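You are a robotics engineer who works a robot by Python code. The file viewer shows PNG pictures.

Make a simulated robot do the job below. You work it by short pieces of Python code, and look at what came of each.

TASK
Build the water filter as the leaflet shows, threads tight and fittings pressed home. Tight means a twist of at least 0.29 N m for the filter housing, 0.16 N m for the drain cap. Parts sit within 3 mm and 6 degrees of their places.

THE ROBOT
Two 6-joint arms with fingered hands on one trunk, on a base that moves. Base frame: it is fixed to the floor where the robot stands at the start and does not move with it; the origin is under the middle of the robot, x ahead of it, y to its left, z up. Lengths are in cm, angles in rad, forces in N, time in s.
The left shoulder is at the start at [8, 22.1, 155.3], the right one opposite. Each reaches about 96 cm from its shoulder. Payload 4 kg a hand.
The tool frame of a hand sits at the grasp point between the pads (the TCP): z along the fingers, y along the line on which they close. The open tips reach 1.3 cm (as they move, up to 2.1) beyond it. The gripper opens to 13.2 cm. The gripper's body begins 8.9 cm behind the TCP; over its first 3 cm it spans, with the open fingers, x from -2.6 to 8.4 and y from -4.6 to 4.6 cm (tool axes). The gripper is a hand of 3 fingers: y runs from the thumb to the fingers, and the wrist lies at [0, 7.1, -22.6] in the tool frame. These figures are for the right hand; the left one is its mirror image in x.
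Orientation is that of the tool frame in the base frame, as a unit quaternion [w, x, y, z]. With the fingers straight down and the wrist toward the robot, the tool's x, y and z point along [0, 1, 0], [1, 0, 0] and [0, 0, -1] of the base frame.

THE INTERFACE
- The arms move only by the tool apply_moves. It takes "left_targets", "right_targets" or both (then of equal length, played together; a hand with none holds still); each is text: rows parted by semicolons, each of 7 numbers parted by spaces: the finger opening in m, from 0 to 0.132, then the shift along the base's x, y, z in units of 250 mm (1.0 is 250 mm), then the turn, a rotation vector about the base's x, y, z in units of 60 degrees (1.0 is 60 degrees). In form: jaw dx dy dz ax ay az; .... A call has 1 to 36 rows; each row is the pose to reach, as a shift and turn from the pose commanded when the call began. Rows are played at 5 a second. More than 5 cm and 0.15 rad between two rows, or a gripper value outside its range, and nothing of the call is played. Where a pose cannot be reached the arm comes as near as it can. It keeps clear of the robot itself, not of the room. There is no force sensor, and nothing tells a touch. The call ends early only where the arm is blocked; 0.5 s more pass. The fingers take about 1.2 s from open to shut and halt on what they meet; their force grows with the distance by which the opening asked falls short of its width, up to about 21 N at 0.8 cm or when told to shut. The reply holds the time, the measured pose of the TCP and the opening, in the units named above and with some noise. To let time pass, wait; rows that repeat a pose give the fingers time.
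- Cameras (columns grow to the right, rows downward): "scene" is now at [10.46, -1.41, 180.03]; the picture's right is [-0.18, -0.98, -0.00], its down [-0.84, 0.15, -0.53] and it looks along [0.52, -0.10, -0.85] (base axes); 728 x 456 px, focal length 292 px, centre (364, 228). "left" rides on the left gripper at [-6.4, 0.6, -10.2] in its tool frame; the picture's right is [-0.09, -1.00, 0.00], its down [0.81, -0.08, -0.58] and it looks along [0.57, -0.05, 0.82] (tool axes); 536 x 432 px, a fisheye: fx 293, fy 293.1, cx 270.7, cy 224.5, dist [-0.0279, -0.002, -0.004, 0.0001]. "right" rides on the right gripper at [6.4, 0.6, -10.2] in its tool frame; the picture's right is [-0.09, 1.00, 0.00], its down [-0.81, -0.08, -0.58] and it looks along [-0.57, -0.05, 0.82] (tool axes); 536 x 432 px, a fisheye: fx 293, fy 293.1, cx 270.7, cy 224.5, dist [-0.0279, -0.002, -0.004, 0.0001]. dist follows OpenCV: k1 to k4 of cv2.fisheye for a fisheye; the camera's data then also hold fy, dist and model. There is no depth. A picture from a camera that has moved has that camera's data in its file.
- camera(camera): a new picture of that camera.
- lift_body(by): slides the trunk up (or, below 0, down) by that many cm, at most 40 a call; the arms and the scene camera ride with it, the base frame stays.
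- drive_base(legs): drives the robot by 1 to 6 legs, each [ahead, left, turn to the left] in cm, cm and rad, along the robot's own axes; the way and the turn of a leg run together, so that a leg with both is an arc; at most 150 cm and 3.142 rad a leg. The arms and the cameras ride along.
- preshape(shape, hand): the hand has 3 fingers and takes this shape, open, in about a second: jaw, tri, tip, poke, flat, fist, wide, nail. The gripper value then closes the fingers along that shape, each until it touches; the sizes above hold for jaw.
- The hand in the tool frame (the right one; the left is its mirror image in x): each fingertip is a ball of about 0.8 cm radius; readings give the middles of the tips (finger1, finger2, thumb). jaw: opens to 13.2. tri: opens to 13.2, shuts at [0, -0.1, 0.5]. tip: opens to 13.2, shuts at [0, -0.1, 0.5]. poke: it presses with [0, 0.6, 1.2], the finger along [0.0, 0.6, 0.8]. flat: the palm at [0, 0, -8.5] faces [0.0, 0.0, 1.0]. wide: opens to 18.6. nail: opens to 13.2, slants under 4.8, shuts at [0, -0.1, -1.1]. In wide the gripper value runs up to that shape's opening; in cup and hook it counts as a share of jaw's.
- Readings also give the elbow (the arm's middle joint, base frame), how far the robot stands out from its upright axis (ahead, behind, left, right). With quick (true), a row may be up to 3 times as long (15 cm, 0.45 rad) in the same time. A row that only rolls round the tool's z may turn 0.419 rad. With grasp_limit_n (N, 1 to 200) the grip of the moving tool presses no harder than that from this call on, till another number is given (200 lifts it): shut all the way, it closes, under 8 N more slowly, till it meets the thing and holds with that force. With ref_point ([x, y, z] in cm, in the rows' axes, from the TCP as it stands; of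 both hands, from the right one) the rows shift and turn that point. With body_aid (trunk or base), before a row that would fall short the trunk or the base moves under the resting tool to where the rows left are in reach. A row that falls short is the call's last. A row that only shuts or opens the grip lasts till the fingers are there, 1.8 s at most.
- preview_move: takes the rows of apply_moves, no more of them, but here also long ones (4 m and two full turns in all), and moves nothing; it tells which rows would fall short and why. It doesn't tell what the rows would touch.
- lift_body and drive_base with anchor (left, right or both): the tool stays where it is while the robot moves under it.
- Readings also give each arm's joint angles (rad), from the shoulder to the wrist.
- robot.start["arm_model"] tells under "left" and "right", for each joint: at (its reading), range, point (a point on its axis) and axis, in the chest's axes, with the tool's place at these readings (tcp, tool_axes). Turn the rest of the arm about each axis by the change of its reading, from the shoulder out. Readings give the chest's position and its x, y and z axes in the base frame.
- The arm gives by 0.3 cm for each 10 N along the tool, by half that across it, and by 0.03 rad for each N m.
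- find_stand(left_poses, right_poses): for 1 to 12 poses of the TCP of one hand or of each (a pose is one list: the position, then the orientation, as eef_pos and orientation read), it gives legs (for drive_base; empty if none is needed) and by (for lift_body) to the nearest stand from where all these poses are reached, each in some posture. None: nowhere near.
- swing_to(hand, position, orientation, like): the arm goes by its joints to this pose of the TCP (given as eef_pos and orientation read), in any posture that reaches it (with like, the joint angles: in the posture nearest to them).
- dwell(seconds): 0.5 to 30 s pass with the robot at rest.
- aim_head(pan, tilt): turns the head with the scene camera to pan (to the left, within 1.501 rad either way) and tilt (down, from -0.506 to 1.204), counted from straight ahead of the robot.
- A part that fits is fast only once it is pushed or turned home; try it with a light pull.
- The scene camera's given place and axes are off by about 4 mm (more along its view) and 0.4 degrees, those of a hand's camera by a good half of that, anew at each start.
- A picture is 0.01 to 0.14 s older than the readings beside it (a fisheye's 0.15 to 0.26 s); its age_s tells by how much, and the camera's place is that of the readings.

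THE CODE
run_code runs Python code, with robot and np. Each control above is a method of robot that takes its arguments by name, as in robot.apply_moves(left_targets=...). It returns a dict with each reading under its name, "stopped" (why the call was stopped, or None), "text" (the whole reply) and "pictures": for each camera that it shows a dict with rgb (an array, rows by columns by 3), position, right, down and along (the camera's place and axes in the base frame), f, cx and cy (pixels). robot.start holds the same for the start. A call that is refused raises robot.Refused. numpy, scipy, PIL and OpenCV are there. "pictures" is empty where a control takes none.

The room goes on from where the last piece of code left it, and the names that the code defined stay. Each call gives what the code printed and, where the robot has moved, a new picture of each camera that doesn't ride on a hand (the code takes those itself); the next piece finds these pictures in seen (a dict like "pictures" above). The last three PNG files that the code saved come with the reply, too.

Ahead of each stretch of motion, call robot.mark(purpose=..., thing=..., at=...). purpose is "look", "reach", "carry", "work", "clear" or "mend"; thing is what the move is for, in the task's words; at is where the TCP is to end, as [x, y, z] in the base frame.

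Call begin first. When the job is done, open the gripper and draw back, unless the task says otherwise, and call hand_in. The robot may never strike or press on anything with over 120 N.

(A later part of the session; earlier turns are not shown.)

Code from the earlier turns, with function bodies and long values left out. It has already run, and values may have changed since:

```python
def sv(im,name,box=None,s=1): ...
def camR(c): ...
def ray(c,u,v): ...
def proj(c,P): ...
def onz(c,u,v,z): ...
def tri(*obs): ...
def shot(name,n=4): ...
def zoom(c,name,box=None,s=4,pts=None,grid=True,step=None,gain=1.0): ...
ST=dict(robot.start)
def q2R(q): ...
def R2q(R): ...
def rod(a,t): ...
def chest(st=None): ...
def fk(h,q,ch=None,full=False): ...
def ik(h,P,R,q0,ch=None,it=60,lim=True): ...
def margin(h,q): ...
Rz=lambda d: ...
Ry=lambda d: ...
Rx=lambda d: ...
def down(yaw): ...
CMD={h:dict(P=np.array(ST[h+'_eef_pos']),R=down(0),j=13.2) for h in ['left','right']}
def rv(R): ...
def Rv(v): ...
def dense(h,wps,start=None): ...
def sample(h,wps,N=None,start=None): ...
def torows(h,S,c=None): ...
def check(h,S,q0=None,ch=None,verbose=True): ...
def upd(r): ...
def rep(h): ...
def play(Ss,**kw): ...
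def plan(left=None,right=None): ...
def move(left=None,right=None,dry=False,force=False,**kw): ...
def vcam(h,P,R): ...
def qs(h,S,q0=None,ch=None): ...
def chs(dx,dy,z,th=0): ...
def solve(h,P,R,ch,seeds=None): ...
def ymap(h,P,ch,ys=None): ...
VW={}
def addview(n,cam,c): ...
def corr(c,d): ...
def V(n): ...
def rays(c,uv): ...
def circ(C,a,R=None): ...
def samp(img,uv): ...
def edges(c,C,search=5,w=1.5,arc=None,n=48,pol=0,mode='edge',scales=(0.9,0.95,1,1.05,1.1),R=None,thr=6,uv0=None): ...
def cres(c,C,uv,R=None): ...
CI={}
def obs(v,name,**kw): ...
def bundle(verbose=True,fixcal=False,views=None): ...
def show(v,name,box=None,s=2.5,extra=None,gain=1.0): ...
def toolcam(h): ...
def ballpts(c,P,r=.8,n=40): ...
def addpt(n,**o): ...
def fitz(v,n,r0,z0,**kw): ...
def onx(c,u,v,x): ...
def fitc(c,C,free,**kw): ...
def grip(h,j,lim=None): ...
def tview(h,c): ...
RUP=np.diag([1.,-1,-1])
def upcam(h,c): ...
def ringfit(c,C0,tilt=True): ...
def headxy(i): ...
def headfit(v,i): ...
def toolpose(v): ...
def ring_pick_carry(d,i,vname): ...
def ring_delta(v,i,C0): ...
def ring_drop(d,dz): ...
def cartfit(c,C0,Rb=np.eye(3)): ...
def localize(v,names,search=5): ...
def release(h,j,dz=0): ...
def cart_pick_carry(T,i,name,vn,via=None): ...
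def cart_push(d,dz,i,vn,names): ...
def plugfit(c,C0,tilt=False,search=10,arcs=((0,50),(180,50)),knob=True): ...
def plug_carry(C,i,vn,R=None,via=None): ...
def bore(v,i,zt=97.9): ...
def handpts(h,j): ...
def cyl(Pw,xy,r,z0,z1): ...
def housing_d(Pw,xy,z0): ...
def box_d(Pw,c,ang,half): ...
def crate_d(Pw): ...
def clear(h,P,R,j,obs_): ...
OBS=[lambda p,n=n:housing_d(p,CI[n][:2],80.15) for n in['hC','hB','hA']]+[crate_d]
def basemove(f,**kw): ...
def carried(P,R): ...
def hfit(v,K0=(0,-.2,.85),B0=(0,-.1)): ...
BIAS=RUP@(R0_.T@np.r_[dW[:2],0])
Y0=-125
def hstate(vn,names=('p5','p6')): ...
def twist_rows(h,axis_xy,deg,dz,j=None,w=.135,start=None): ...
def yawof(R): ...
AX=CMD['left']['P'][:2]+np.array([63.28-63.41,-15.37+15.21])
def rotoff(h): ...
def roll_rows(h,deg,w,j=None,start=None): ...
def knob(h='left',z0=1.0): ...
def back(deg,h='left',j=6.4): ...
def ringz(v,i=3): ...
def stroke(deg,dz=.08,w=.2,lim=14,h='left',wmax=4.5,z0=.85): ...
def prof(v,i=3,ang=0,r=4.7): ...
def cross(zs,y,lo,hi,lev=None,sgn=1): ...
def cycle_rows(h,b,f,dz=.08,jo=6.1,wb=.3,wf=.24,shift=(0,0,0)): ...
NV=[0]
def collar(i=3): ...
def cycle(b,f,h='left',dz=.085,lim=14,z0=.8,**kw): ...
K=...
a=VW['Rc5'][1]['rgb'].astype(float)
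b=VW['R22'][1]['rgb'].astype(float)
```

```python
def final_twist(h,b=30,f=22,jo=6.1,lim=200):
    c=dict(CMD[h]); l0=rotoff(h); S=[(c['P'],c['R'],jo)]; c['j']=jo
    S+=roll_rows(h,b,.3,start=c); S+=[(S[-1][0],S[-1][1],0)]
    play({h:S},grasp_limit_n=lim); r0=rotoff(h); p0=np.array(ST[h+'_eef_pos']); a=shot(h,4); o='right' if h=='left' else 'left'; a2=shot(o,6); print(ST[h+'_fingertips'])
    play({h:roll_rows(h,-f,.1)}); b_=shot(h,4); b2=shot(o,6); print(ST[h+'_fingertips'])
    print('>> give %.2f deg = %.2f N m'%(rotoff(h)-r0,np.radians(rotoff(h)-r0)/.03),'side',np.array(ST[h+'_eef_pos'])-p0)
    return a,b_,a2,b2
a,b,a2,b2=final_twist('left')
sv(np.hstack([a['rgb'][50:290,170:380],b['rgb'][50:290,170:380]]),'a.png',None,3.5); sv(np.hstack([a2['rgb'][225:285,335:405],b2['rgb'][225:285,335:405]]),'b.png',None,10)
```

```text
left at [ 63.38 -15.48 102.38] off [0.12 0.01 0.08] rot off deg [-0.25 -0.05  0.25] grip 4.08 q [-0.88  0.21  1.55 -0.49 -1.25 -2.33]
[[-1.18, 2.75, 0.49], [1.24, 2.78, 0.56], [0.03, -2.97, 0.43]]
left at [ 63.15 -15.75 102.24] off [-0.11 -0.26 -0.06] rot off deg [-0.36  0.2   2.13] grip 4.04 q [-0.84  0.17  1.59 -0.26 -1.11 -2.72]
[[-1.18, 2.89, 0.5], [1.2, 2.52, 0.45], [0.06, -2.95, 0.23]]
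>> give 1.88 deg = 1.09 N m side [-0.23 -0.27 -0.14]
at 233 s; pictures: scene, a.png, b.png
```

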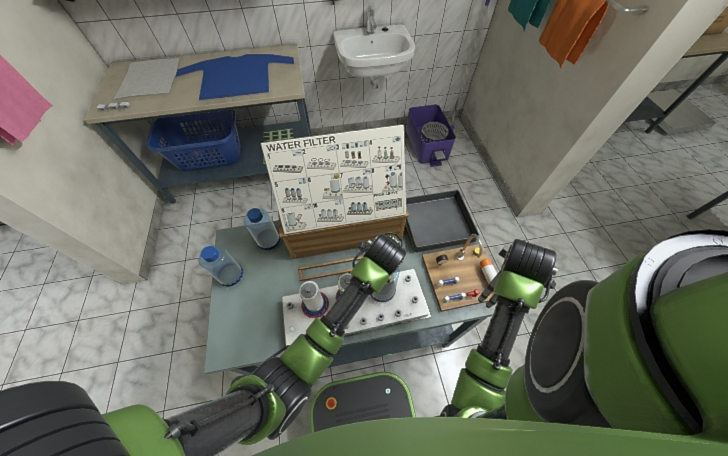

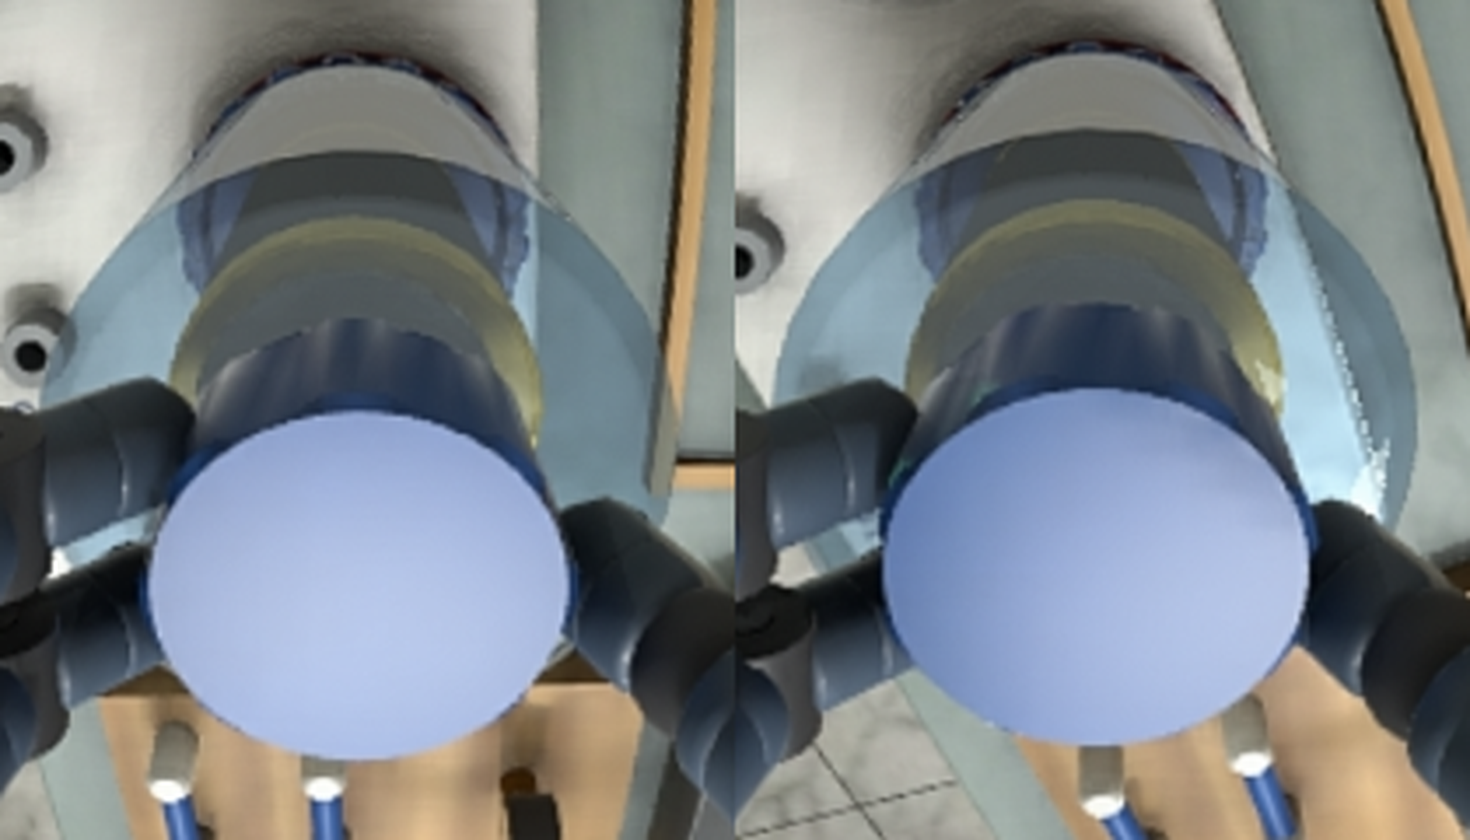

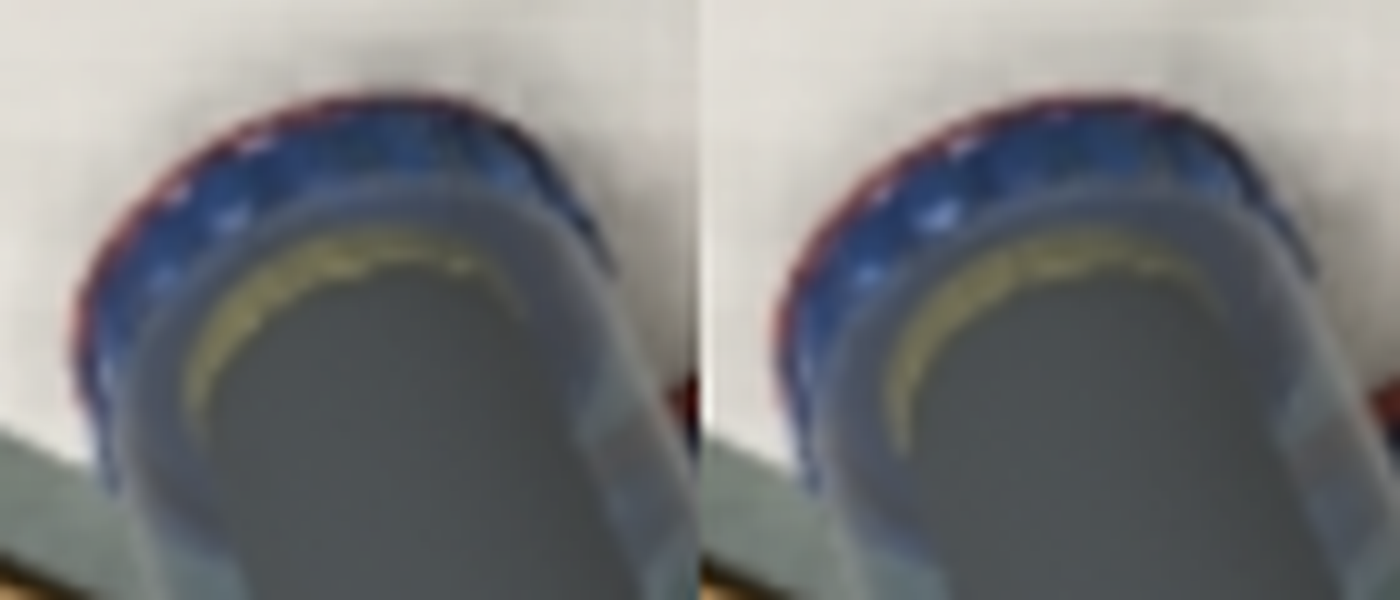

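```python
c=CMD['left']; P0=c['P']; hB=CI['hB']; YB=-165
robot.mark(purpose='clear',thing='filter housing',at=[P0[0],P0[1],106])
grip('left',7.0)
G=hB[:2]-(down(YB)@np.array([0,.2,0]))[:2]-[.25,.25]
robot.mark(purpose='reach',thing='filter housing',at=[G[0],G[1],98.1])
w=[dict(P=[P0[0],P0[1],106],v=2.5,b=1.5),dict(P=[68,2,106],R=down(-175),b=2),dict(P=[80,22,105],R=down(YB),b=3),dict(P=[G[0]-.5,G[1],102.3],b=1.5),dict(P=[G[0],G[1],98.15],v=1.8)]
Ss=plan(left=w); check('left',Ss['left']); print([round(float(clear('left',P,R,7,[crate_d,OBS[0]])[0]),1) for P,R,j in Ss['left']])
t=robot.preview_move(left_targets=torows('left',Ss['left']))['text']; print(t)
if t.startswith('every row'):
    play(Ss); addview('L40','left',shot('left',3))
    u=upcam('left',VW['L40'][1]); K=fitc(u,np.r_[0,-.2,.85,2.38],[0,1,2],search=10,scales=(.95,1,1.05),arc=(0,110)); print(K)
    zoom(VW['L40'][1],'a.png',None,2.2)
```

```text
left at [ 63.29 -15.34 102.48] off [0.03 0.15 0.19] rot off deg [-0.15  0.05  0.28] grip 6.93 q [-0.83  0.17  1.6  -0.24 -1.11 -2.76]
tips [[-1.24, 4.19, 0.5], [1.15, 4.47, 0.46], [0.03, -4.45, 0.4]]
left 21 rows; margin 0.22 err 0.0001 max dq 0.23 elbow z min 121 q [ 0.02  0.76  0.54 -0.37 -0.67 -2.57]
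[15.2, 16.0, 15.9, 15.2, 14.6, 14.1, 13.6, 12.7, 11.3, 9.8, 8.4, 7.8, 8.4, 9.1, 7.4, 5.8, 5.6, 4.7, 4.2, 3.8, 3.7]
every row is in reach
left fingertips at the last pose, as now bent (base frame): [[93.8, 21.1, 97.7], [94.2, 18.8, 97.7], [102.4, 22.2, 97.8]]
left at [98.24 21.15 98.27] off [0.11 0.09 0.12] rot off deg [-0.55 -0.15  0.27] grip 6.94 q [ 0.02  0.71  0.63 -0.35 -0.7  -2.59]
(array([-0.07,  0.04,  0.72,  2.38]), 42, np.float64(0.1570592429022434))
at 240 s; pictures: scene, a.png
```

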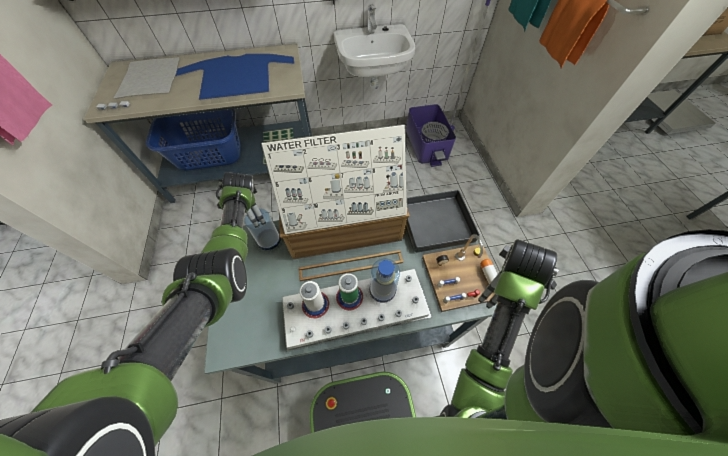

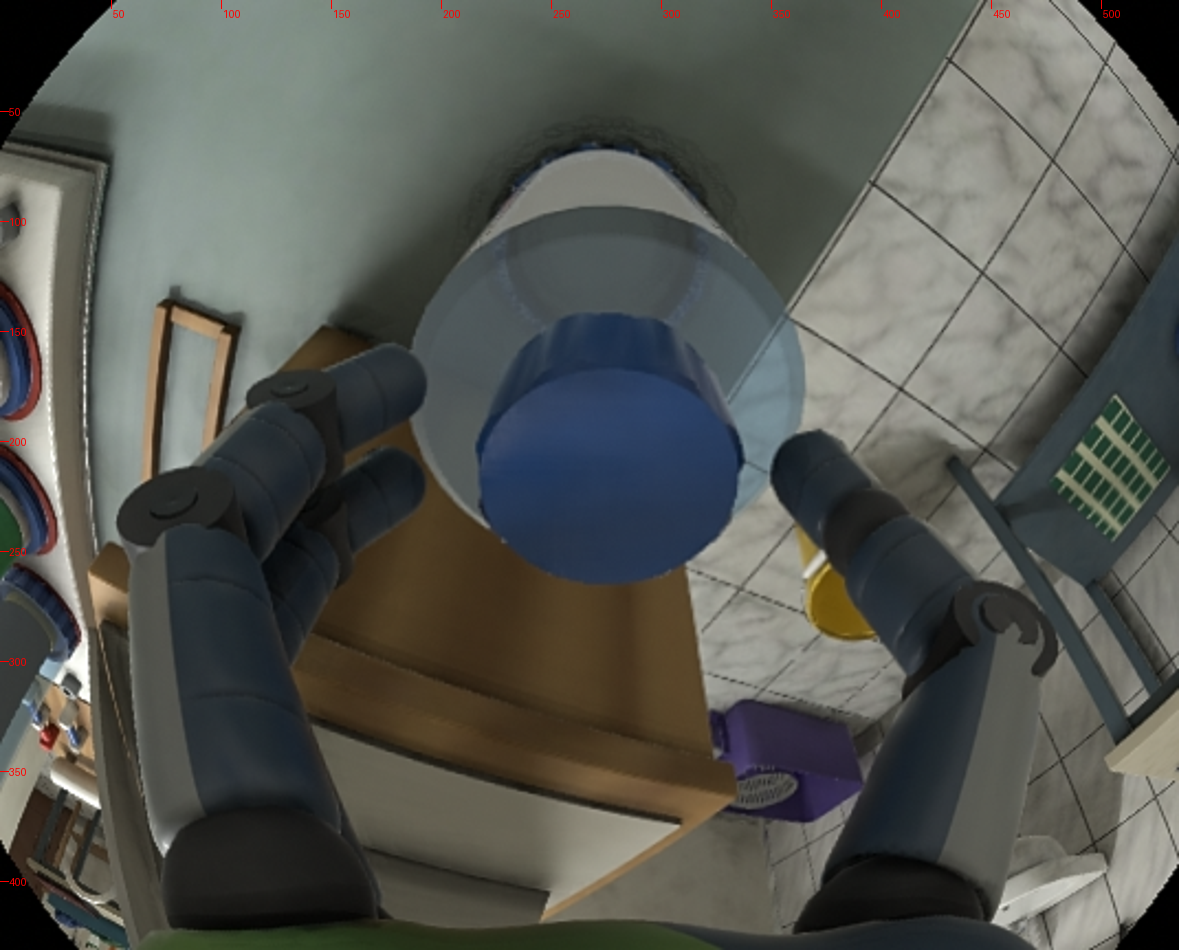

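```python
def housing_pick(K,i,via,vn,YP=-168):
    global BIAS
    c=CMD['left']; d=c['R']@(RUP@np.array([K[0]+.03,K[1]+.2,K[2]-.8]))
    play({'left':[(c['P']+d,c['R'],c['j']),(c['P']+d,c['R'],0)]},grasp_limit_n=200); print(ST['left_fingertips'])
    if ST['left_grip_width']>4.5: return
    addview(vn+'g','left',shot('left',3)); print('gripped',hfit(vn+'g'))
    H=headxy(i); robot.mark(purpose='carry',thing='filter housing',at=[H[0],H[1],103.3])
    w=via+[dict(P=[H[0]+.05,H[1]-.1,119.0],R=down(YP))]
    Ss=plan(left=w); check('left',Ss['left']); print('crate',[round(float(crate_d(carried(P,R)).min()-4.8),1) for P,R,j in Ss['left']])
    t=robot.preview_move(left_targets=torows('left',Ss['left']))['text']; print(t[:200])
    if not t.startswith('every row'): return
    play(Ss); addview(vn,'left',shot('left',4)); zoom(VW[vn][1],'a.png',None,2.2); return True
P0=CMD['left']['P']
housing_pick(K[0],2,[dict(P=[P0[0]-.3,P0[1]+.4,104],v=3,b=2),dict(P=[86,23,118.5],b=3),dict(P=[73,12,119.3],b=3)],'L41')
localize('L41',['p2','p3','p4'])
K,B,e=hfit('L41'); P,R=toolpose('L41'); Bc=B-BIAS; Bc[2]=K[2]-18.8; Wb=P+R@(RUP@Bc); print(K,B,e,'tool',P,CMD['left']['P'],'knob',P+R@(RUP@K),'bottom',Wb,headxy(2))
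```

```text
left at [98.32 21.28 98.14] off [-0.03  0.12  0.07] rot off deg [-0.57  0.01  0.37] grip 4.09 q [ 0.03  0.73  0.57 -0.36 -0.67 -2.57]
[[-1.23, 2.84, 0.51], [1.16, 2.81, 0.52], [0.01, -2.96, 0.29]]
gripped (array([-0.32, -0.21,  0.96]), array([ -0.28,  -0.15, -16.49]), np.float64(0.17811834341438373))
left 17 rows; margin 0.17 err 0.0001 max dq 0.22 elbow z min 122 q [-0.74  0.19  2.07 -0.62 -1.83 -2.37]
crate [3.8, 3.9, 4.0, 4.1, 4.1, 4.2, 3.7, 3.0, 2.8, 4.1, 6.5, 8.8, 10.6, 12.2, 13.8, 15.2, 15.7]
every row is in reach
left fingertips at the last pose, as now bent (base frame): [[61.3, -3.0, 118.6], [61.9, -5.3, 118.6], [67.2, -2.9, 118.8]]
left at [ 64.54  -3.7  119.2 ] off [ 0.26 -0.18  0.2 ] rot off deg [-0.39 -0.12  0.59] grip 4.08 q [-0.74  0.19  2.08 -0.62 -1.83 -2.37]
L41 VC [ 0.05  0.   -0.03  0.01  0.03 -0.01] {'p2': 0.04, 'p3': 0.04, 'p4': 0.09}
[-0.19 -0.36  0.86] [ -0.13  -0.05 -16.59] 0.265465860996069 tool [ 64.53  -3.57 119.11] [ 64.28  -3.52 119.  ] knob [ 64.14  -3.46 119.97] bottom [ 64.47  -3.52 101.17] [64.23 -3.42]
at 246 s; pictures: scene, a.png
```

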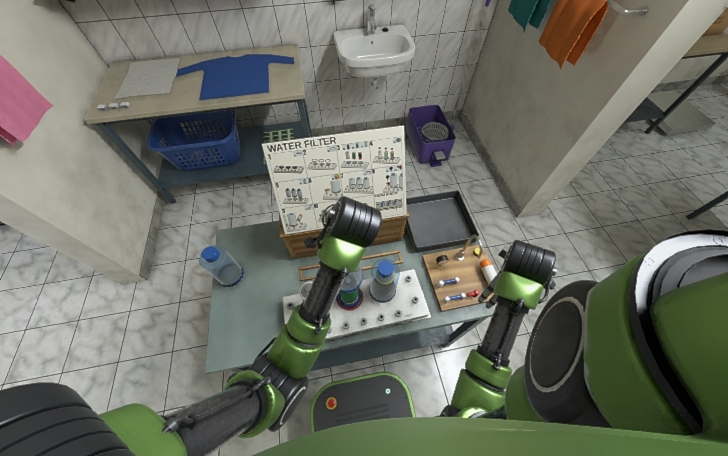

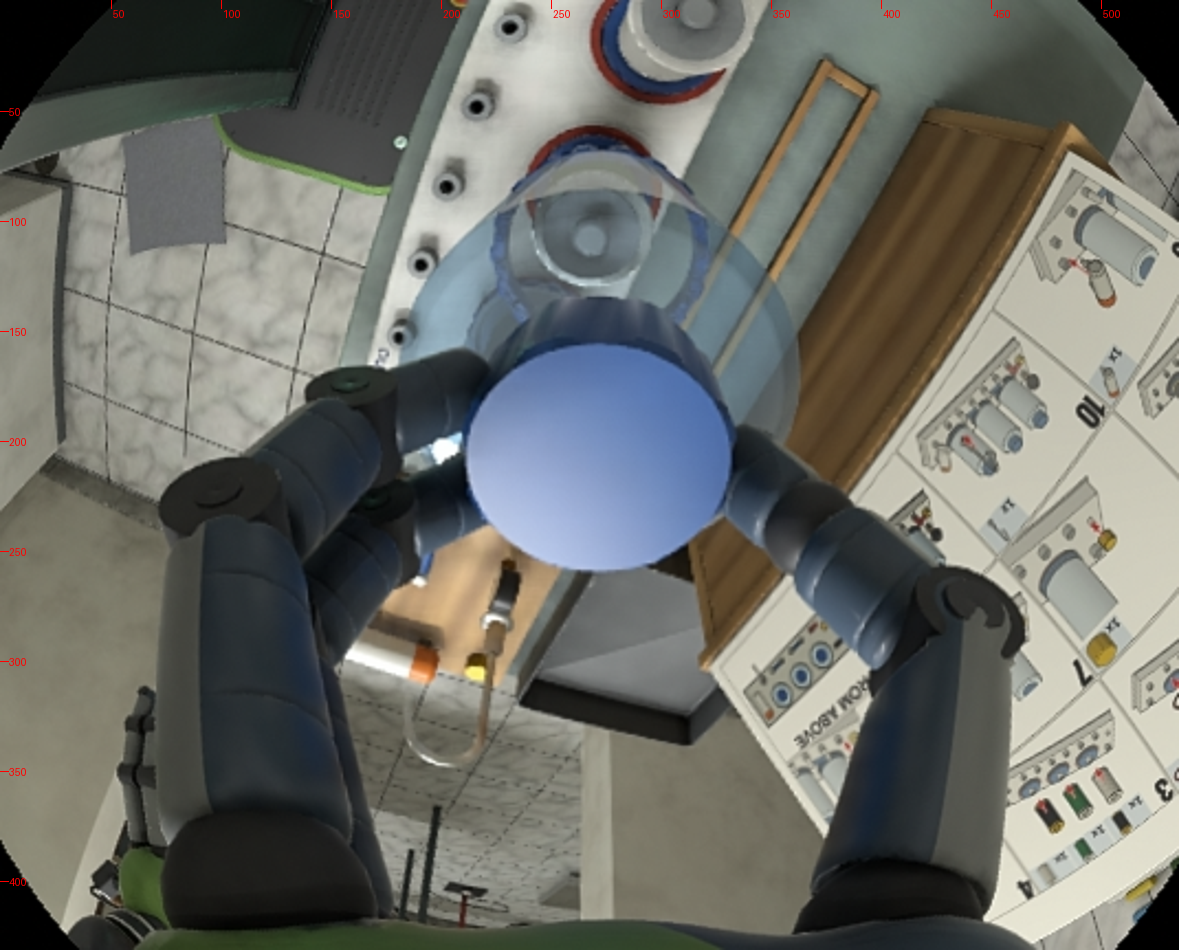

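```python
def stroke_range(h,xy,z):
    ok=[]
    for y in range(90,240):
        q,e=ik(h,np.r_[xy,z],down(-y),[0,.3,0,1.5,-.5,-1.5,-2],lim=False,it=80)
        if e<1e-3 and q[5]>-1.97 and q[6]>-2.945 and q[6]<0: ok.append(y)
    return -min(ok),-max(ok)
def upright(K,Bc,yaw):
    R0=down(yaw); a=R0@(RUP@(Bc-K)); a/=np.linalg.norm(a); v=np.cross(a,[0,0,-1.]); return Rv(v)@R0
def housing_lower(i,vn,names):
    global K,Bc,P,R,Wb,Y0,Y1
    H=headxy(i); Y0,Y1=stroke_range('left',H,104.2); print('stroke',Y0,Y1)
    Rt=upright(K,Bc,Y0); G=np.r_[H,86.2]-Rt@(RUP@Bc)-[.15,.12,.1]; Rc=Rv(np.radians([.2,.15,0]))@Rt
    Pm=CMD['left']['P']+np.r_[H-Wb[:2],-3]
    Ss=plan(left=[dict(P=Pm,v=2.5,b=1.5),dict(P=G,R=Rc,v=2.5)]); q=qs('left',Ss['left']); print(q[:,4])
    t=robot.preview_move(left_targets=torows('left',Ss['left']))['text']
    if not t.startswith('every row'): print(t); return
    play(Ss); addview(vn,'left',shot('left',4)); localize(vn,names)
    K,B,e=hfit(vn,K,Bc[:2]); P,R=toolpose(vn); Bc=B-BIAS; Bc[2]=K[2]-18.8; Wb=P+R@(RUP@Bc); print(K,B,e,'\ntool',P,CMD['left']['P'],'knob',P+R@(RUP@K),'bottom',Wb,H)
    zoom(VW[vn][1],'a.png',(170,0,380,180),6)
housing_lower(2,'L42',['p3','p4','p5'])
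```

```text
stroke -120 -211
[-1.8  -1.77 -1.78 -1.81 -1.85 -1.88 -1.92 -1.95 -1.96]
left at [ 64.52  -3.34 104.14] off [ 0.1  -0.01  0.1 ] rot off deg [ 0.01 -0.24  0.2 ] grip 4.08 q [-0.74  0.19  1.61 -0.71 -1.97 -1.46]
L42 VC [ 0.1  -0.04 -0.1   0.02 -0.05  0.19] {'p3': 0.38, 'p4': 0.03, 'p5': 0.16}
[-0.75 -0.31  1.21] [ -0.1   -0.02 -16.24] 0.29523741363309963 
tool [ 64.58  -3.3  104.18] [ 64.42  -3.33 104.04] knob [ 63.78  -3.19 105.39] bottom [64.29 -3.35 86.59] [64.23 -3.42]
at 249 s; pictures: scene, a.png
```

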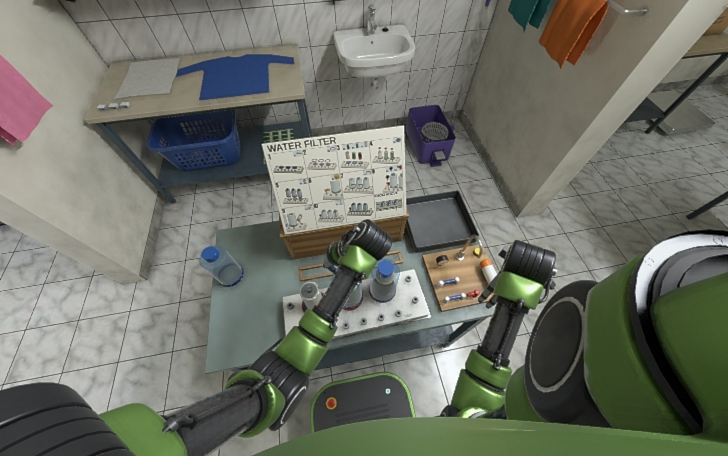

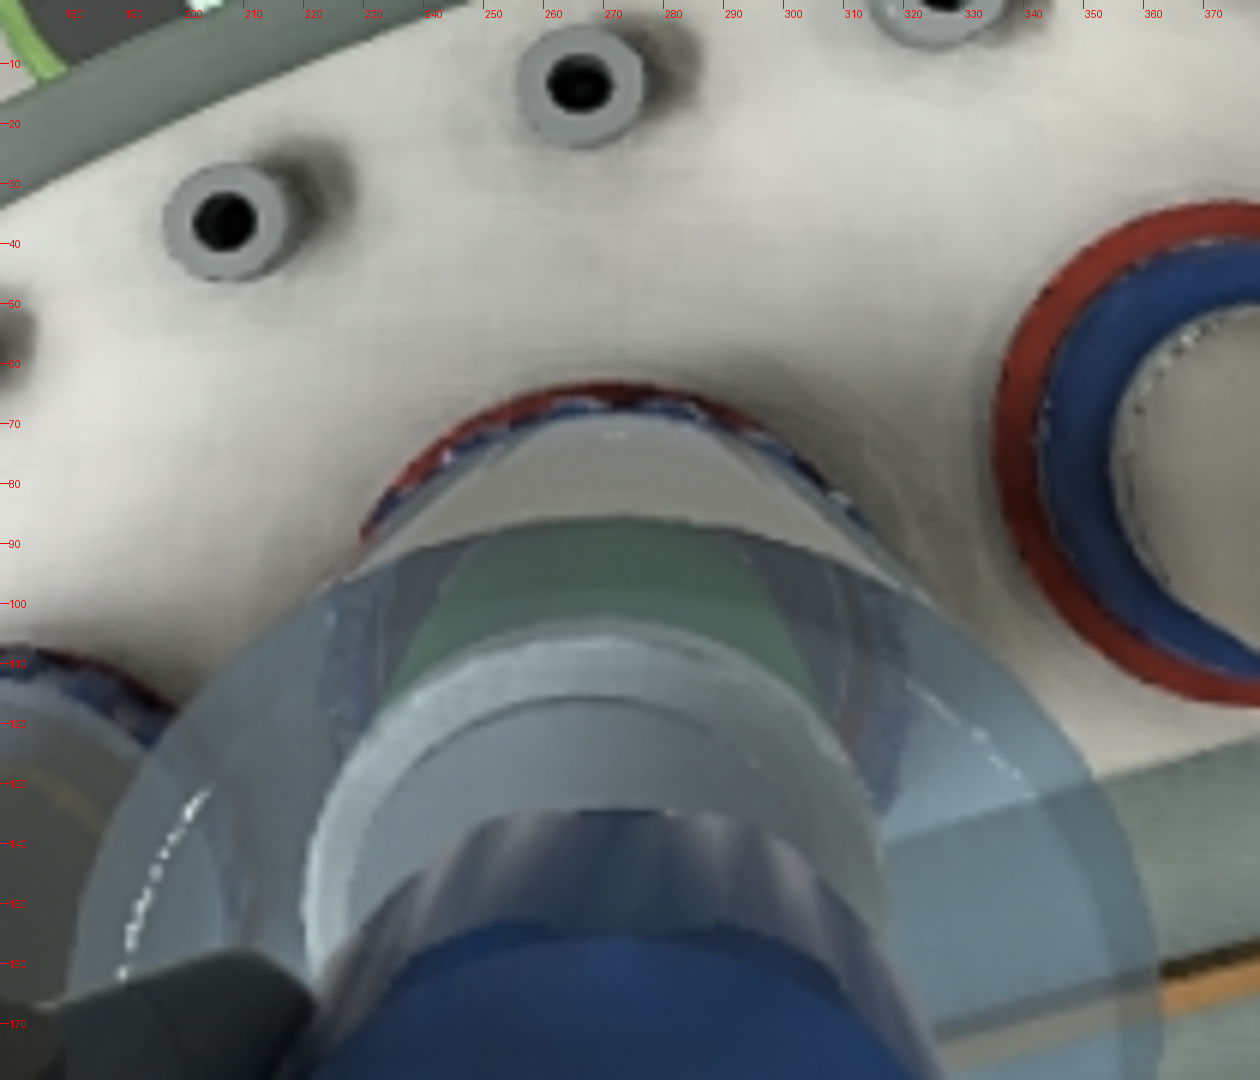

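```python
def hfit(v,K0=(0,-.2,.9),B0=(0,-.1)):
    u=upcam('left',VW[v][1]); K=np.array(K0,float)
    for sr in(12,2): K=fitc(u,np.r_[K,2.38],[0,1,2],search=sr,scales=(1,) if sr<5 else (.96,1,1.04),arc=(0,80))[0][:3]
    Sh=fitc(u,np.r_[K[:2],K[2]-3.3,4.5],[0,1],search=4,scales=(1,),arc=(180,40),pol=1,thr=2)[0][:3]
    B=fitc(u,np.r_[B0,K[2]-17.45,4.52],[0,1],search=4,scales=(1,),arc=(180,50),pol=-1,thr=3)
    print('   ',v,'K',K,'shoulder',Sh,'B',B[0][:3])
    return K,B[0][:3],B[2]
for v in['L30','L31','L34','L35','L40','L41g','L41','L42']: hfit(v)
sv(np.hstack([VW[v][1]['rgb'][50:290,170:380] for v in['L41g','L41','L42']]),'a.png',None,2.5); print(ST['left_fingertips'])
```

```text
L30 K [ 0.02 -0.22  0.91] shoulder [ 0.07 -0.21 -2.39] B [ -0.03  -0.18 -16.54]
    L31 K [-0.01 -0.27  0.99] shoulder [ 0.02 -0.25 -2.31] B [ -0.1   -0.18 -16.46]
    L34 K [-0.01 -0.26  0.97] shoulder [ 0.02 -0.23 -2.33] B [ -0.16  -0.07 -16.48]
    L35 K [-0.06 -0.19  1.06] shoulder [-0.   -0.17 -2.24] B [ -0.12  -0.06 -16.39]
    L40 K [-0.3   0.01  0.97] shoulder [-0.1   0.06 -2.33] B [ -0.19   0.04 -16.48]
    L41g K [-0.33 -0.21  0.97] shoulder [-0.19 -0.2  -2.33] B [ -0.28  -0.14 -16.48]
    L41 K [-0.31 -0.16  0.61] shoulder [-0.38 -0.15 -2.69] B [ -0.12  -0.02 -16.84]
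    L42 K [-0.43 -0.17  0.75] shoulder [-0.39 -0.17 -2.55] B [ -0.08  -0.02 -16.7 ]
[[-1.23, 2.84, 0.51], [1.27, 2.62, 0.54], [-0.03, -2.81, 0.31]]
at 249 s; pictures: a.png
```

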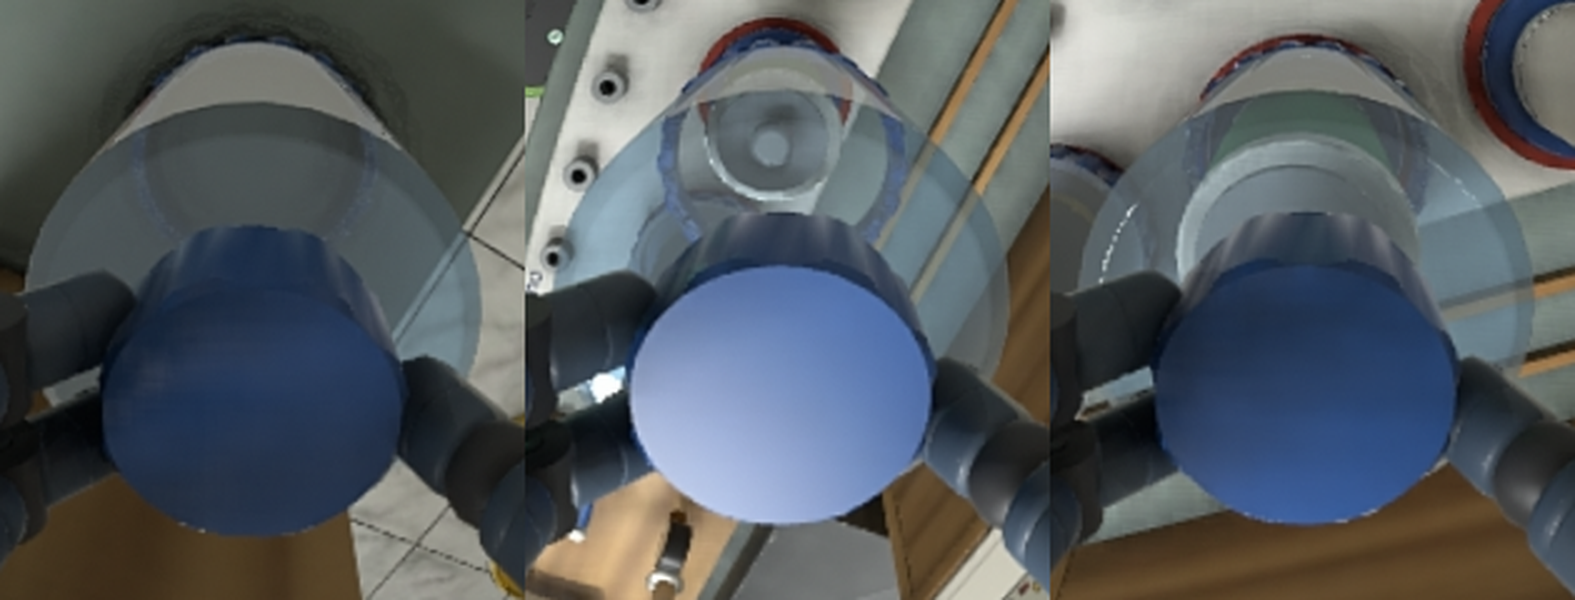

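```python
def housing_seat(i,vn,K,B):
    global AX
    H=headxy(i); P,R=toolpose(vn); Bc=B-BIAS; Bc[2]=K[2]-18.8; Wb=P+R@(RUP@Bc); Wk=P+R@(RUP@K)
    a=(Wb-Wk)/np.linalg.norm(Wb-Wk); dR=Rv(np.cross(a,[0,0,-1.])); print('knob',Wk,'bottom',Wb,'lean',np.degrees(rv(dR)))
    Wb2=P+dR@(Wb-P); d=np.r_[H-Wb2[:2],85.4-Wb2[2]]; c=CMD['left']; Pc=c['P']+d; print('shift',d)
    move(left=[dict(P=Pc+[0,0,.45],R=dR@c['R'],v=.7,b=1),dict(P=Pc+[0,0,-.3],v=.5)])
    AX=Pc[:2]+(H-(P+d)[:2])
    addview(vn+'s','left',shot('left',3)); localize(vn+'s',NAMES); K2,B2,e=hfit(vn+'s',K,B[:2]); P,R=toolpose(vn+'s'); Bc=B2-BIAS; Bc[2]=K2[2]-18.8
    Wb=P+R@(RUP@Bc); print('seated: knob',P+R@(RUP@K2),'bottom',Wb,H); return Wb,K2
NAMES=['p3','p4','p5']
Wb,K=housing_seat(2,'L42',np.array([-.42,-.17,.72]),np.array([-.08,-.02,-16.7]))
if np.linalg.norm(Wb[:2]-headxy(2))<.22 and Wb[2]<85.65:
    robot.mark(purpose='work',thing='filter housing',at=list(np.r_[headxy(2),102.3]))
    S=twist_rows('left',AX,-(yawof(CMD['left']['R'])-Y1-1),-.08); check('left',S); play({'left':S}); K=knob(z0=.75); print(K,ST['left_eef_pos'][2]+K[2],yawof(CMD['left']['R']))
zoom(shot('left',3),'a.png',None,2)
```

```text
knob [ 64.13  -3.24 104.9 ] bottom [64.3  -3.36 86.1 ] lean [0.39 0.5  0.  ]
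shift [ 0.09 -0.18 -0.7 ]
left at [ 64.68  -3.63 103.42] off [ 0.17 -0.12  0.38] rot off deg [-0.14 -0.34  0.34] grip 4.06 q [-0.74  0.2   1.58 -0.7  -1.96 -1.45]
L42s VC [ 0.08 -0.02  0.01  0.    0.03  0.  ] {'p3': 0.02, 'p4': 0.04, 'p5': 0.04}
    L42s K [-0.28 -0.13  0.61] shoulder [-0.38 -0.12 -2.69] B [ -0.19  -0.03 -16.84]
seated: knob [ 64.36  -3.49 104.13] bottom [64.19 -3.46 85.33] [64.23 -3.42]
left 13 rows; margin 0.10 err 0.0000 max dq 0.15 elbow z min 121 q [-0.65 -0.02  1.84 -0.18 -1.15 -2.88]
left at [ 64.17  -3.85 103.43] off [0.16 0.04 0.47] rot off deg [-0.07  0.05  0.26] grip 4.07 q [-0.66 -0.03  1.86 -0.19 -1.16 -2.88]
[-0.37 -0.15  0.69] 104.11674915682526 150.0
at 253 s; pictures: scene, a.png
```

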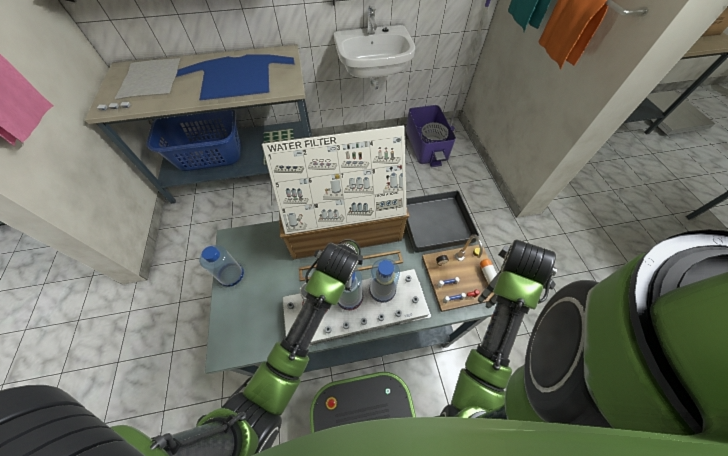

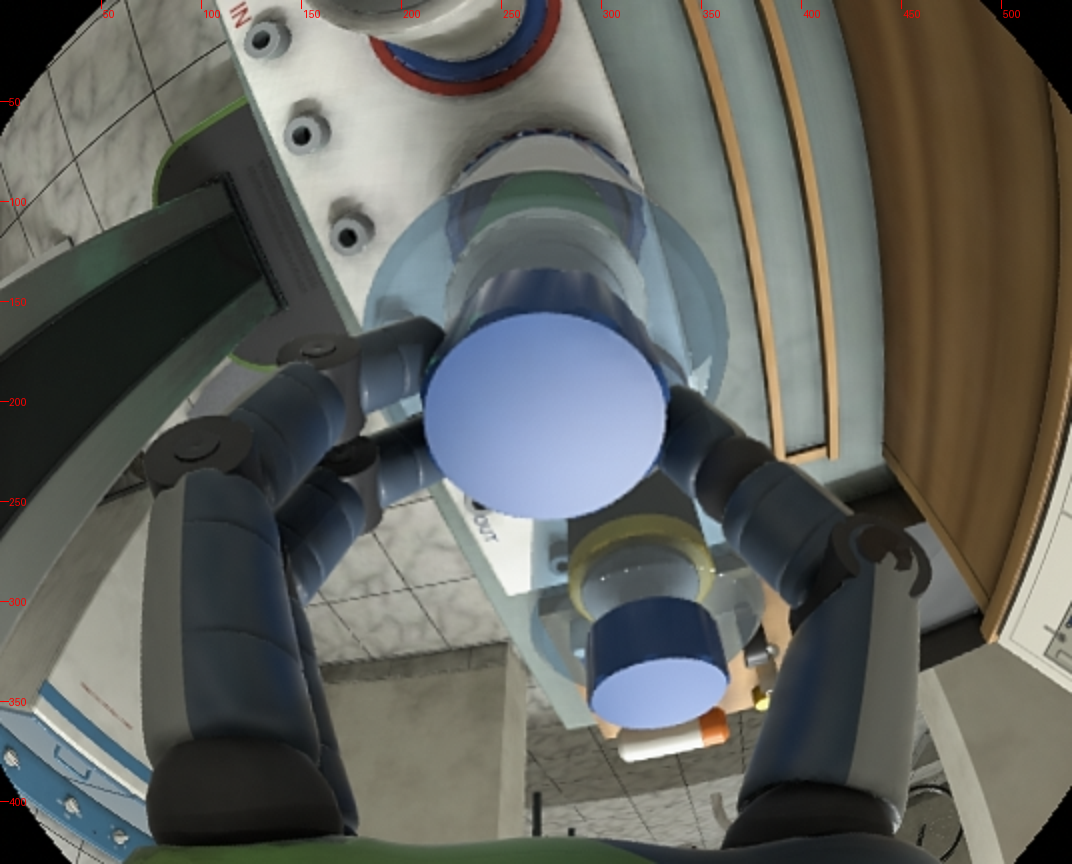

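```python
print(AX)
def first_cycle(i,z,b,f):
    c=CMD['left']; Pn=np.r_[headxy(i)+[-.06,-.11],z]; Rn=down(yawof(c['R']))
    pre=[(c['P']+[0,0,.35],c['R'],0),(c['P']+[0,0,.35],c['R'],6.3)]
    keep=dict(c); CMD['left']=dict(P=Pn,R=Rn,j=6.3); S=cycle_rows('left',b,f,.08,jo=6.3); CMD['left']=keep
    S=pre+S; q=qs('left',S); print(q[:,4].min(),q[:,5].min())
    play({'left':S},grasp_limit_n=14); K=knob(z0=.8); print('>> rot off %.2f knob top %.2f'%(rotoff('left'),ST['left_eef_pos'][2]+K[2]),K); return rotoff('left'),K
def screw(n,deg,K):
    for k in range(n):
        g,K=cycle(deg,deg,dz=.09,shift=(0,0,float(np.clip((K[2]-.8)*.4,-.08,.1))),z0=.8)
        side=np.linalg.norm((np.array(ST['left_eef_pos'])-CMD['left']['P'])[:2])
        if g>.62 or ST['left_grip_width']>4.5 or side>.42: print('stop',g,side); break
    return g,K
g,K=first_cycle(2,103.3,92,94)
g,K=screw(3,94,K)
```

```text
[64.07 -3.45]
-1.9677339796245534 -2.943992659125801
left at [ 64.16  -3.53 103.35] off [-0.01 -0.    0.13] rot off deg [-0.01  0.26  0.15] grip 4.12 q [-0.63 -0.04  1.87 -0.14 -1.14 -2.94]
>> rot off 0.15 knob top 104.07 [-0.07  0.06  0.72]
left at [ 64.2   -3.44 103.17] off [0.03 0.09 0.07] rot off deg [-0.06  0.1   0.15] grip 4.13 q [-0.63 -0.04  1.87 -0.13 -1.14 -2.94]
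>> rot off 0.15 knob top 103.91 [-0.08  0.04  0.74] [-1.17  1.15  0.05] t 266.4
left at [ 64.16  -3.53 103.08] off [-0.01 -0.    0.1 ] rot off deg [0.14 0.21 0.31] grip 4.25 q [-0.63 -0.04  1.86 -0.14 -1.14 -2.93]
>> rot off 0.31 knob top 103.88 [-0.07  0.02  0.8 ] [-1.17  1.24  0.05] t 273.3
left at [ 64.17  -3.51 103.03] off [0.   0.02 0.14] rot off deg [0.04 0.16 0.25] grip 4.03 q [-0.63 -0.04  1.86 -0.13 -1.13 -2.94]
>> rot off 0.25 knob top 103.76 [-0.04  0.03  0.73] [-1.17  1.2  -0.02] t 279.7
at 280 s; pictures: scene
```

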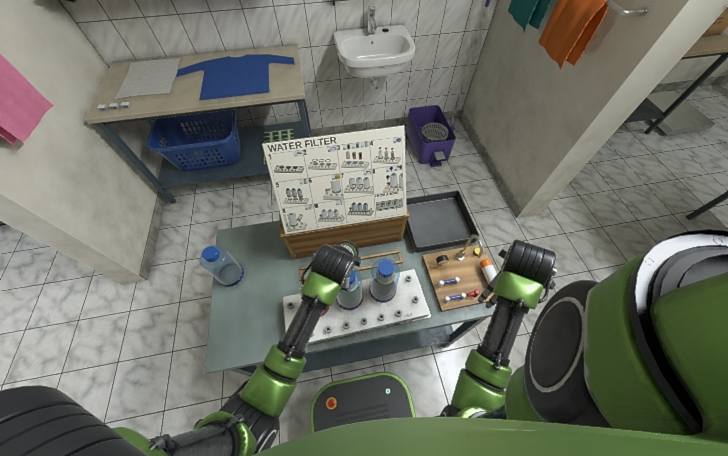

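```python
g,K=screw(4,94,K)
def finish(deg,K,lim=18,h='left',n=3,thr=.95):
    for k in range(n):
        S=cycle_rows(h,deg,31,.05,shift=(0,0,float(np.clip((K[2]-.8)*.4,-.08,.1)))); play({h:S},grasp_limit_n=lim); done=31
        while True:
            g=rotoff(h); K=knob(h,.8); print('>> turned %d: rot off %.2f knob top %.2f'%(done,g,ST[h+'_eef_pos'][2]+K[2]),K)
            if g>thr or ST[h+'_grip_width']>4.5: return g,K
            if done>=deg-1: break
            s=min(32,deg-done); play({h:roll_rows(h,-s,.2)}); done+=s
    return g,K
if g<.6: g,K=finish(94,K)
```

```text
left at [ 64.18  -3.52 102.8 ] off [0.01 0.01 0.02] rot off deg [-0.16  0.04 -0.1 ] grip 4.13 q [-0.63 -0.05  1.86 -0.13 -1.13 -2.94]
>> rot off -0.10 knob top 103.64 [-0.09  0.05  0.84] [-1.17  1.12 -0.03] t 286.2
left at [ 64.24  -3.63 102.73] off [ 0.07 -0.1   0.03] rot off deg [-0.37  0.19 -0.  ] grip 4.23 q [-0.63 -0.05  1.85 -0.13 -1.12 -2.94]
>> rot off -0.00 knob top 103.56 [-0.13 -0.04  0.83] [-1.25  1.2  -0.01] t 293.1
left at [ 64.21  -3.58 102.73] off [ 0.04 -0.05  0.11] rot off deg [-0.07  0.36 -0.1 ] grip 4.17 q [-0.63 -0.04  1.85 -0.13 -1.13 -2.94]
>> rot off -0.10 knob top 103.47 [-0.12  0.01  0.74] [-1.24  1.26  0.05] t 299.8
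left at [ 64.23  -3.37 102.57] off [0.06 0.16 0.06] rot off deg [-0.11  0.2   0.05] grip 4.04 q [-0.63 -0.04  1.85 -0.13 -1.12 -2.94]
>> rot off 0.05 knob top 103.34 [-0.12 -0.03  0.77] [-1.18  1.26  0.02] t 306.8
left at [ 64.02  -3.49 102.49] off [-0.15  0.04  0.04] rot off deg [-0.26  0.01  0.59] grip 4.07 q [-0.76  0.09  1.69 -0.69 -1.64 -1.81]
>> turned 31: rot off 0.59 knob top 103.29 [-0.09  0.06  0.8 ]
left at [ 64.01  -3.44 102.46] off [-0.16  0.09  0.01] rot off deg [0.08 0.24 0.35] grip 4.09 q [-0.72  0.01  1.79 -0.5  -1.32 -2.31]
>> turned 63: rot off 0.35 knob top 103.18 [-0.01  0.01  0.72]
left at [ 64.11  -3.59 102.44] off [-0.06 -0.06 -0.01] rot off deg [-0.16  0.04  1.08] grip 4.03 q [-0.64 -0.05  1.85 -0.15 -1.12 -2.91]
>> turned 94: rot off 1.08 knob top 103.18 [-0.26 -0.04  0.74]
at 315 s; pictures: scene
```

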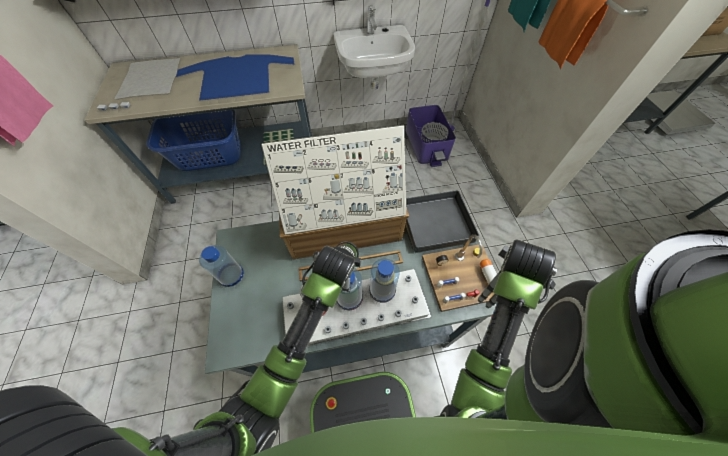

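```python
a,b,a2,b2=final_twist('left',b=24,f=16)
sv(np.hstack([a['rgb'][50:290,170:380],b['rgb'][50:290,170:380]]),'a.png',None,3.5); K=knob(z0=.75); print(K,ST['left_eef_pos'][2]+K[2])
```

```text
left at [ 64.36  -3.67 102.54] off [ 0.19 -0.14  0.09] rot off deg [-0.29  0.51 -0.03] grip 4.14 q [-0.7  -0.01  1.81 -0.43 -1.25 -2.44]
[[-1.31, 2.78, 0.47], [1.21, 2.66, 0.48], [-0.03, -2.96, 0.42]]
left at [ 64.06  -3.92 102.6 ] off [-0.11 -0.39  0.15] rot off deg [-0.5   0.36  1.57] grip 3.91 q [-0.66 -0.04  1.84 -0.26 -1.15 -2.73]
[[-1.18, 2.91, 0.65], [1.21, 2.48, 0.53], [0.0, -2.9, 0.39]]
>> give 1.60 deg = 0.93 N m side [-0.3  -0.25  0.06]
[-0.46 -0.11  0.67] 103.2658192663989
at 320 s; pictures: scene, a.png
```

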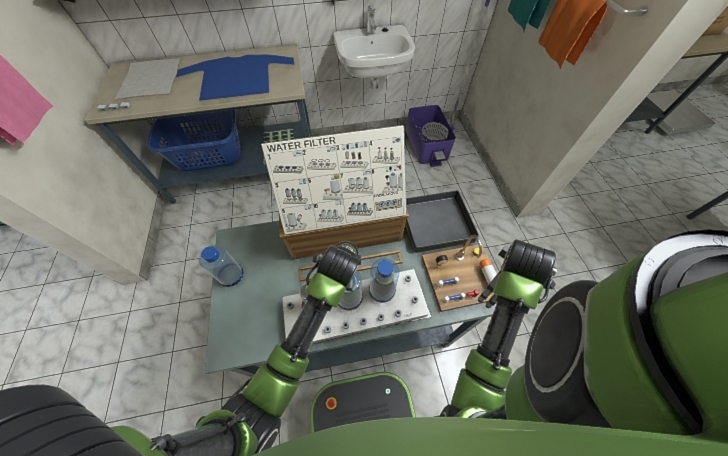

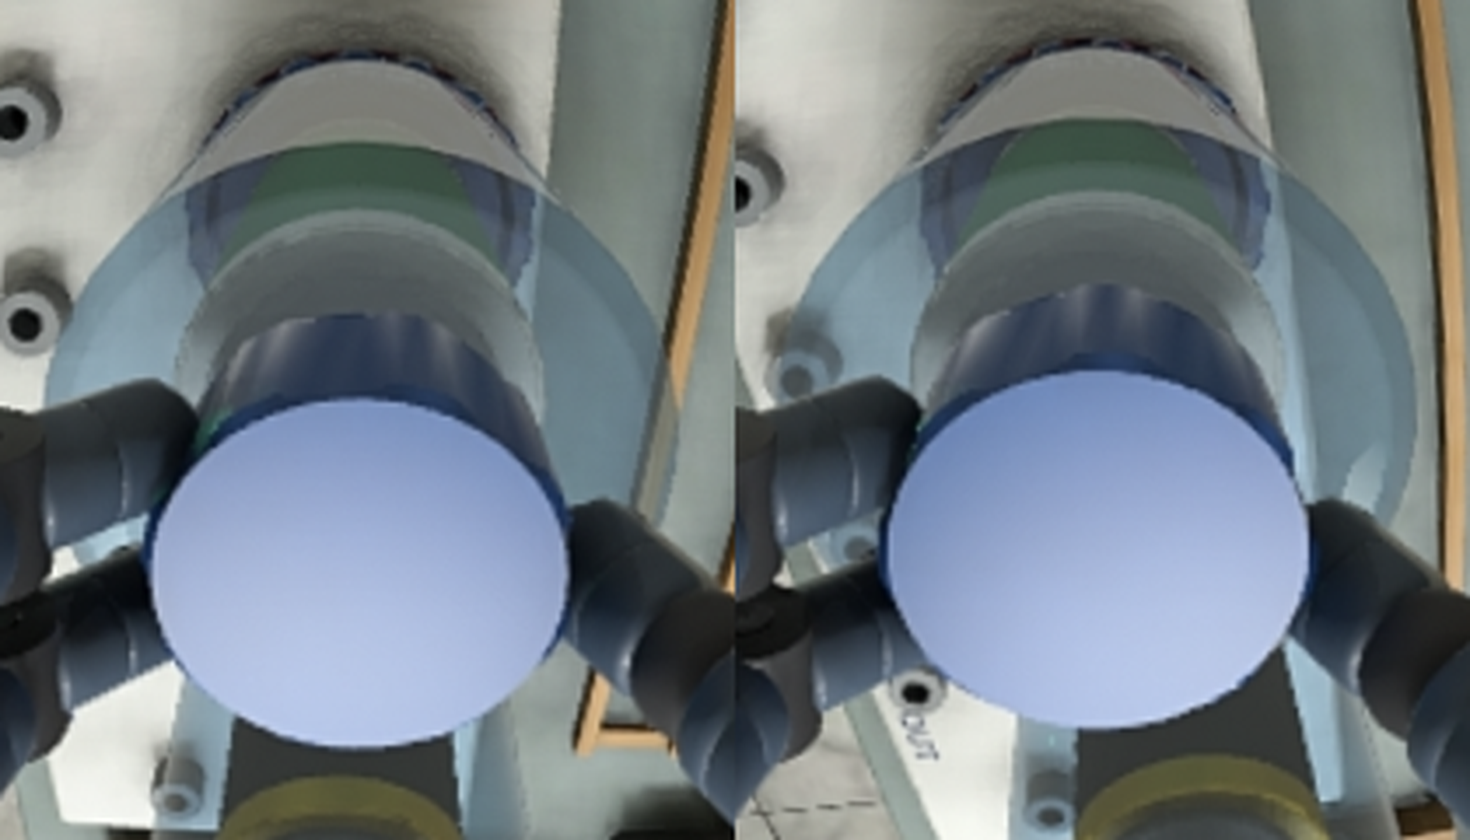

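```python
c=CMD['left']; P0=c['P']; hC=CI['hC']; YB=-150
robot.mark(purpose='clear',thing='filter housing',at=[P0[0],P0[1],106])
grip('left',7.0)
G=hC[:2]-(down(YB)@np.array([0,.2,0]))[:2]-[.1,.15]
robot.mark(purpose='reach',thing='filter housing',at=[G[0],G[1],98.1])
w=[dict(P=[P0[0],P0[1],106],v=2.5,b=1.5),dict(P=[69,10,105.5],R=down(-168),b=2),dict(P=[G[0]-.8,G[1]-1,103],R=down(YB),b=2),dict(P=[G[0],G[1],98.1],v=1.8)]
Ss=plan(left=w); check('left',Ss['left']); print([round(float(clear('left',P,R,7,[OBS[0]])[0]),1) for P,R,j in Ss['left']])
t=robot.preview_move(left_targets=torows('left',Ss['left']))['text']; print(t)
if t.startswith('every row'):
    play(Ss); addview('L43','left',shot('left',3)); K,B,e=hfit('L43')
    zoom(VW['L43'][1],'a.png',None,2.2)
```

```text
left at [ 64.33  -3.59 102.58] off [ 0.16 -0.06  0.13] rot off deg [-0.28  0.23  0.33] grip 6.96 q [-0.65 -0.04  1.84 -0.24 -1.15 -2.76]
tips [[-1.17, 4.25, 0.43], [1.18, 4.39, 0.52], [-0.03, -4.34, 0.4]]
left 18 rows; margin 0.22 err 0.0000 max dq 0.11 elbow z min 121 q [ 0.29  0.35  1.21 -0.28 -0.91 -2.69]
[38.4, 39.2, 37.7, 35.3, 32.4, 29.0, 25.4, 21.5, 17.6, 13.8, 9.8, 6.1, 3.4, 2.7, 1.8, 0.8, 0.9, 0.5]
every row is in reach
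left fingertips at the last pose, as now bent (base frame): [[82.9, 35.9, 97.7], [84.0, 33.8, 97.7], [91.0, 39.3, 97.8]]
left at [87.3  37.02 98.3 ] off [ 0.12 -0.04  0.2 ] rot off deg [-0.35  0.07  0.16] grip 6.96 q [ 0.29  0.34  1.25 -0.27 -0.93 -2.7 ]
    L43 K [-0.18 -0.14  0.62] shoulder [-0.11 -0.13 -2.68] B [ -0.19  -0.06 -16.83]
at 326 s; pictures: scene, a.png
```

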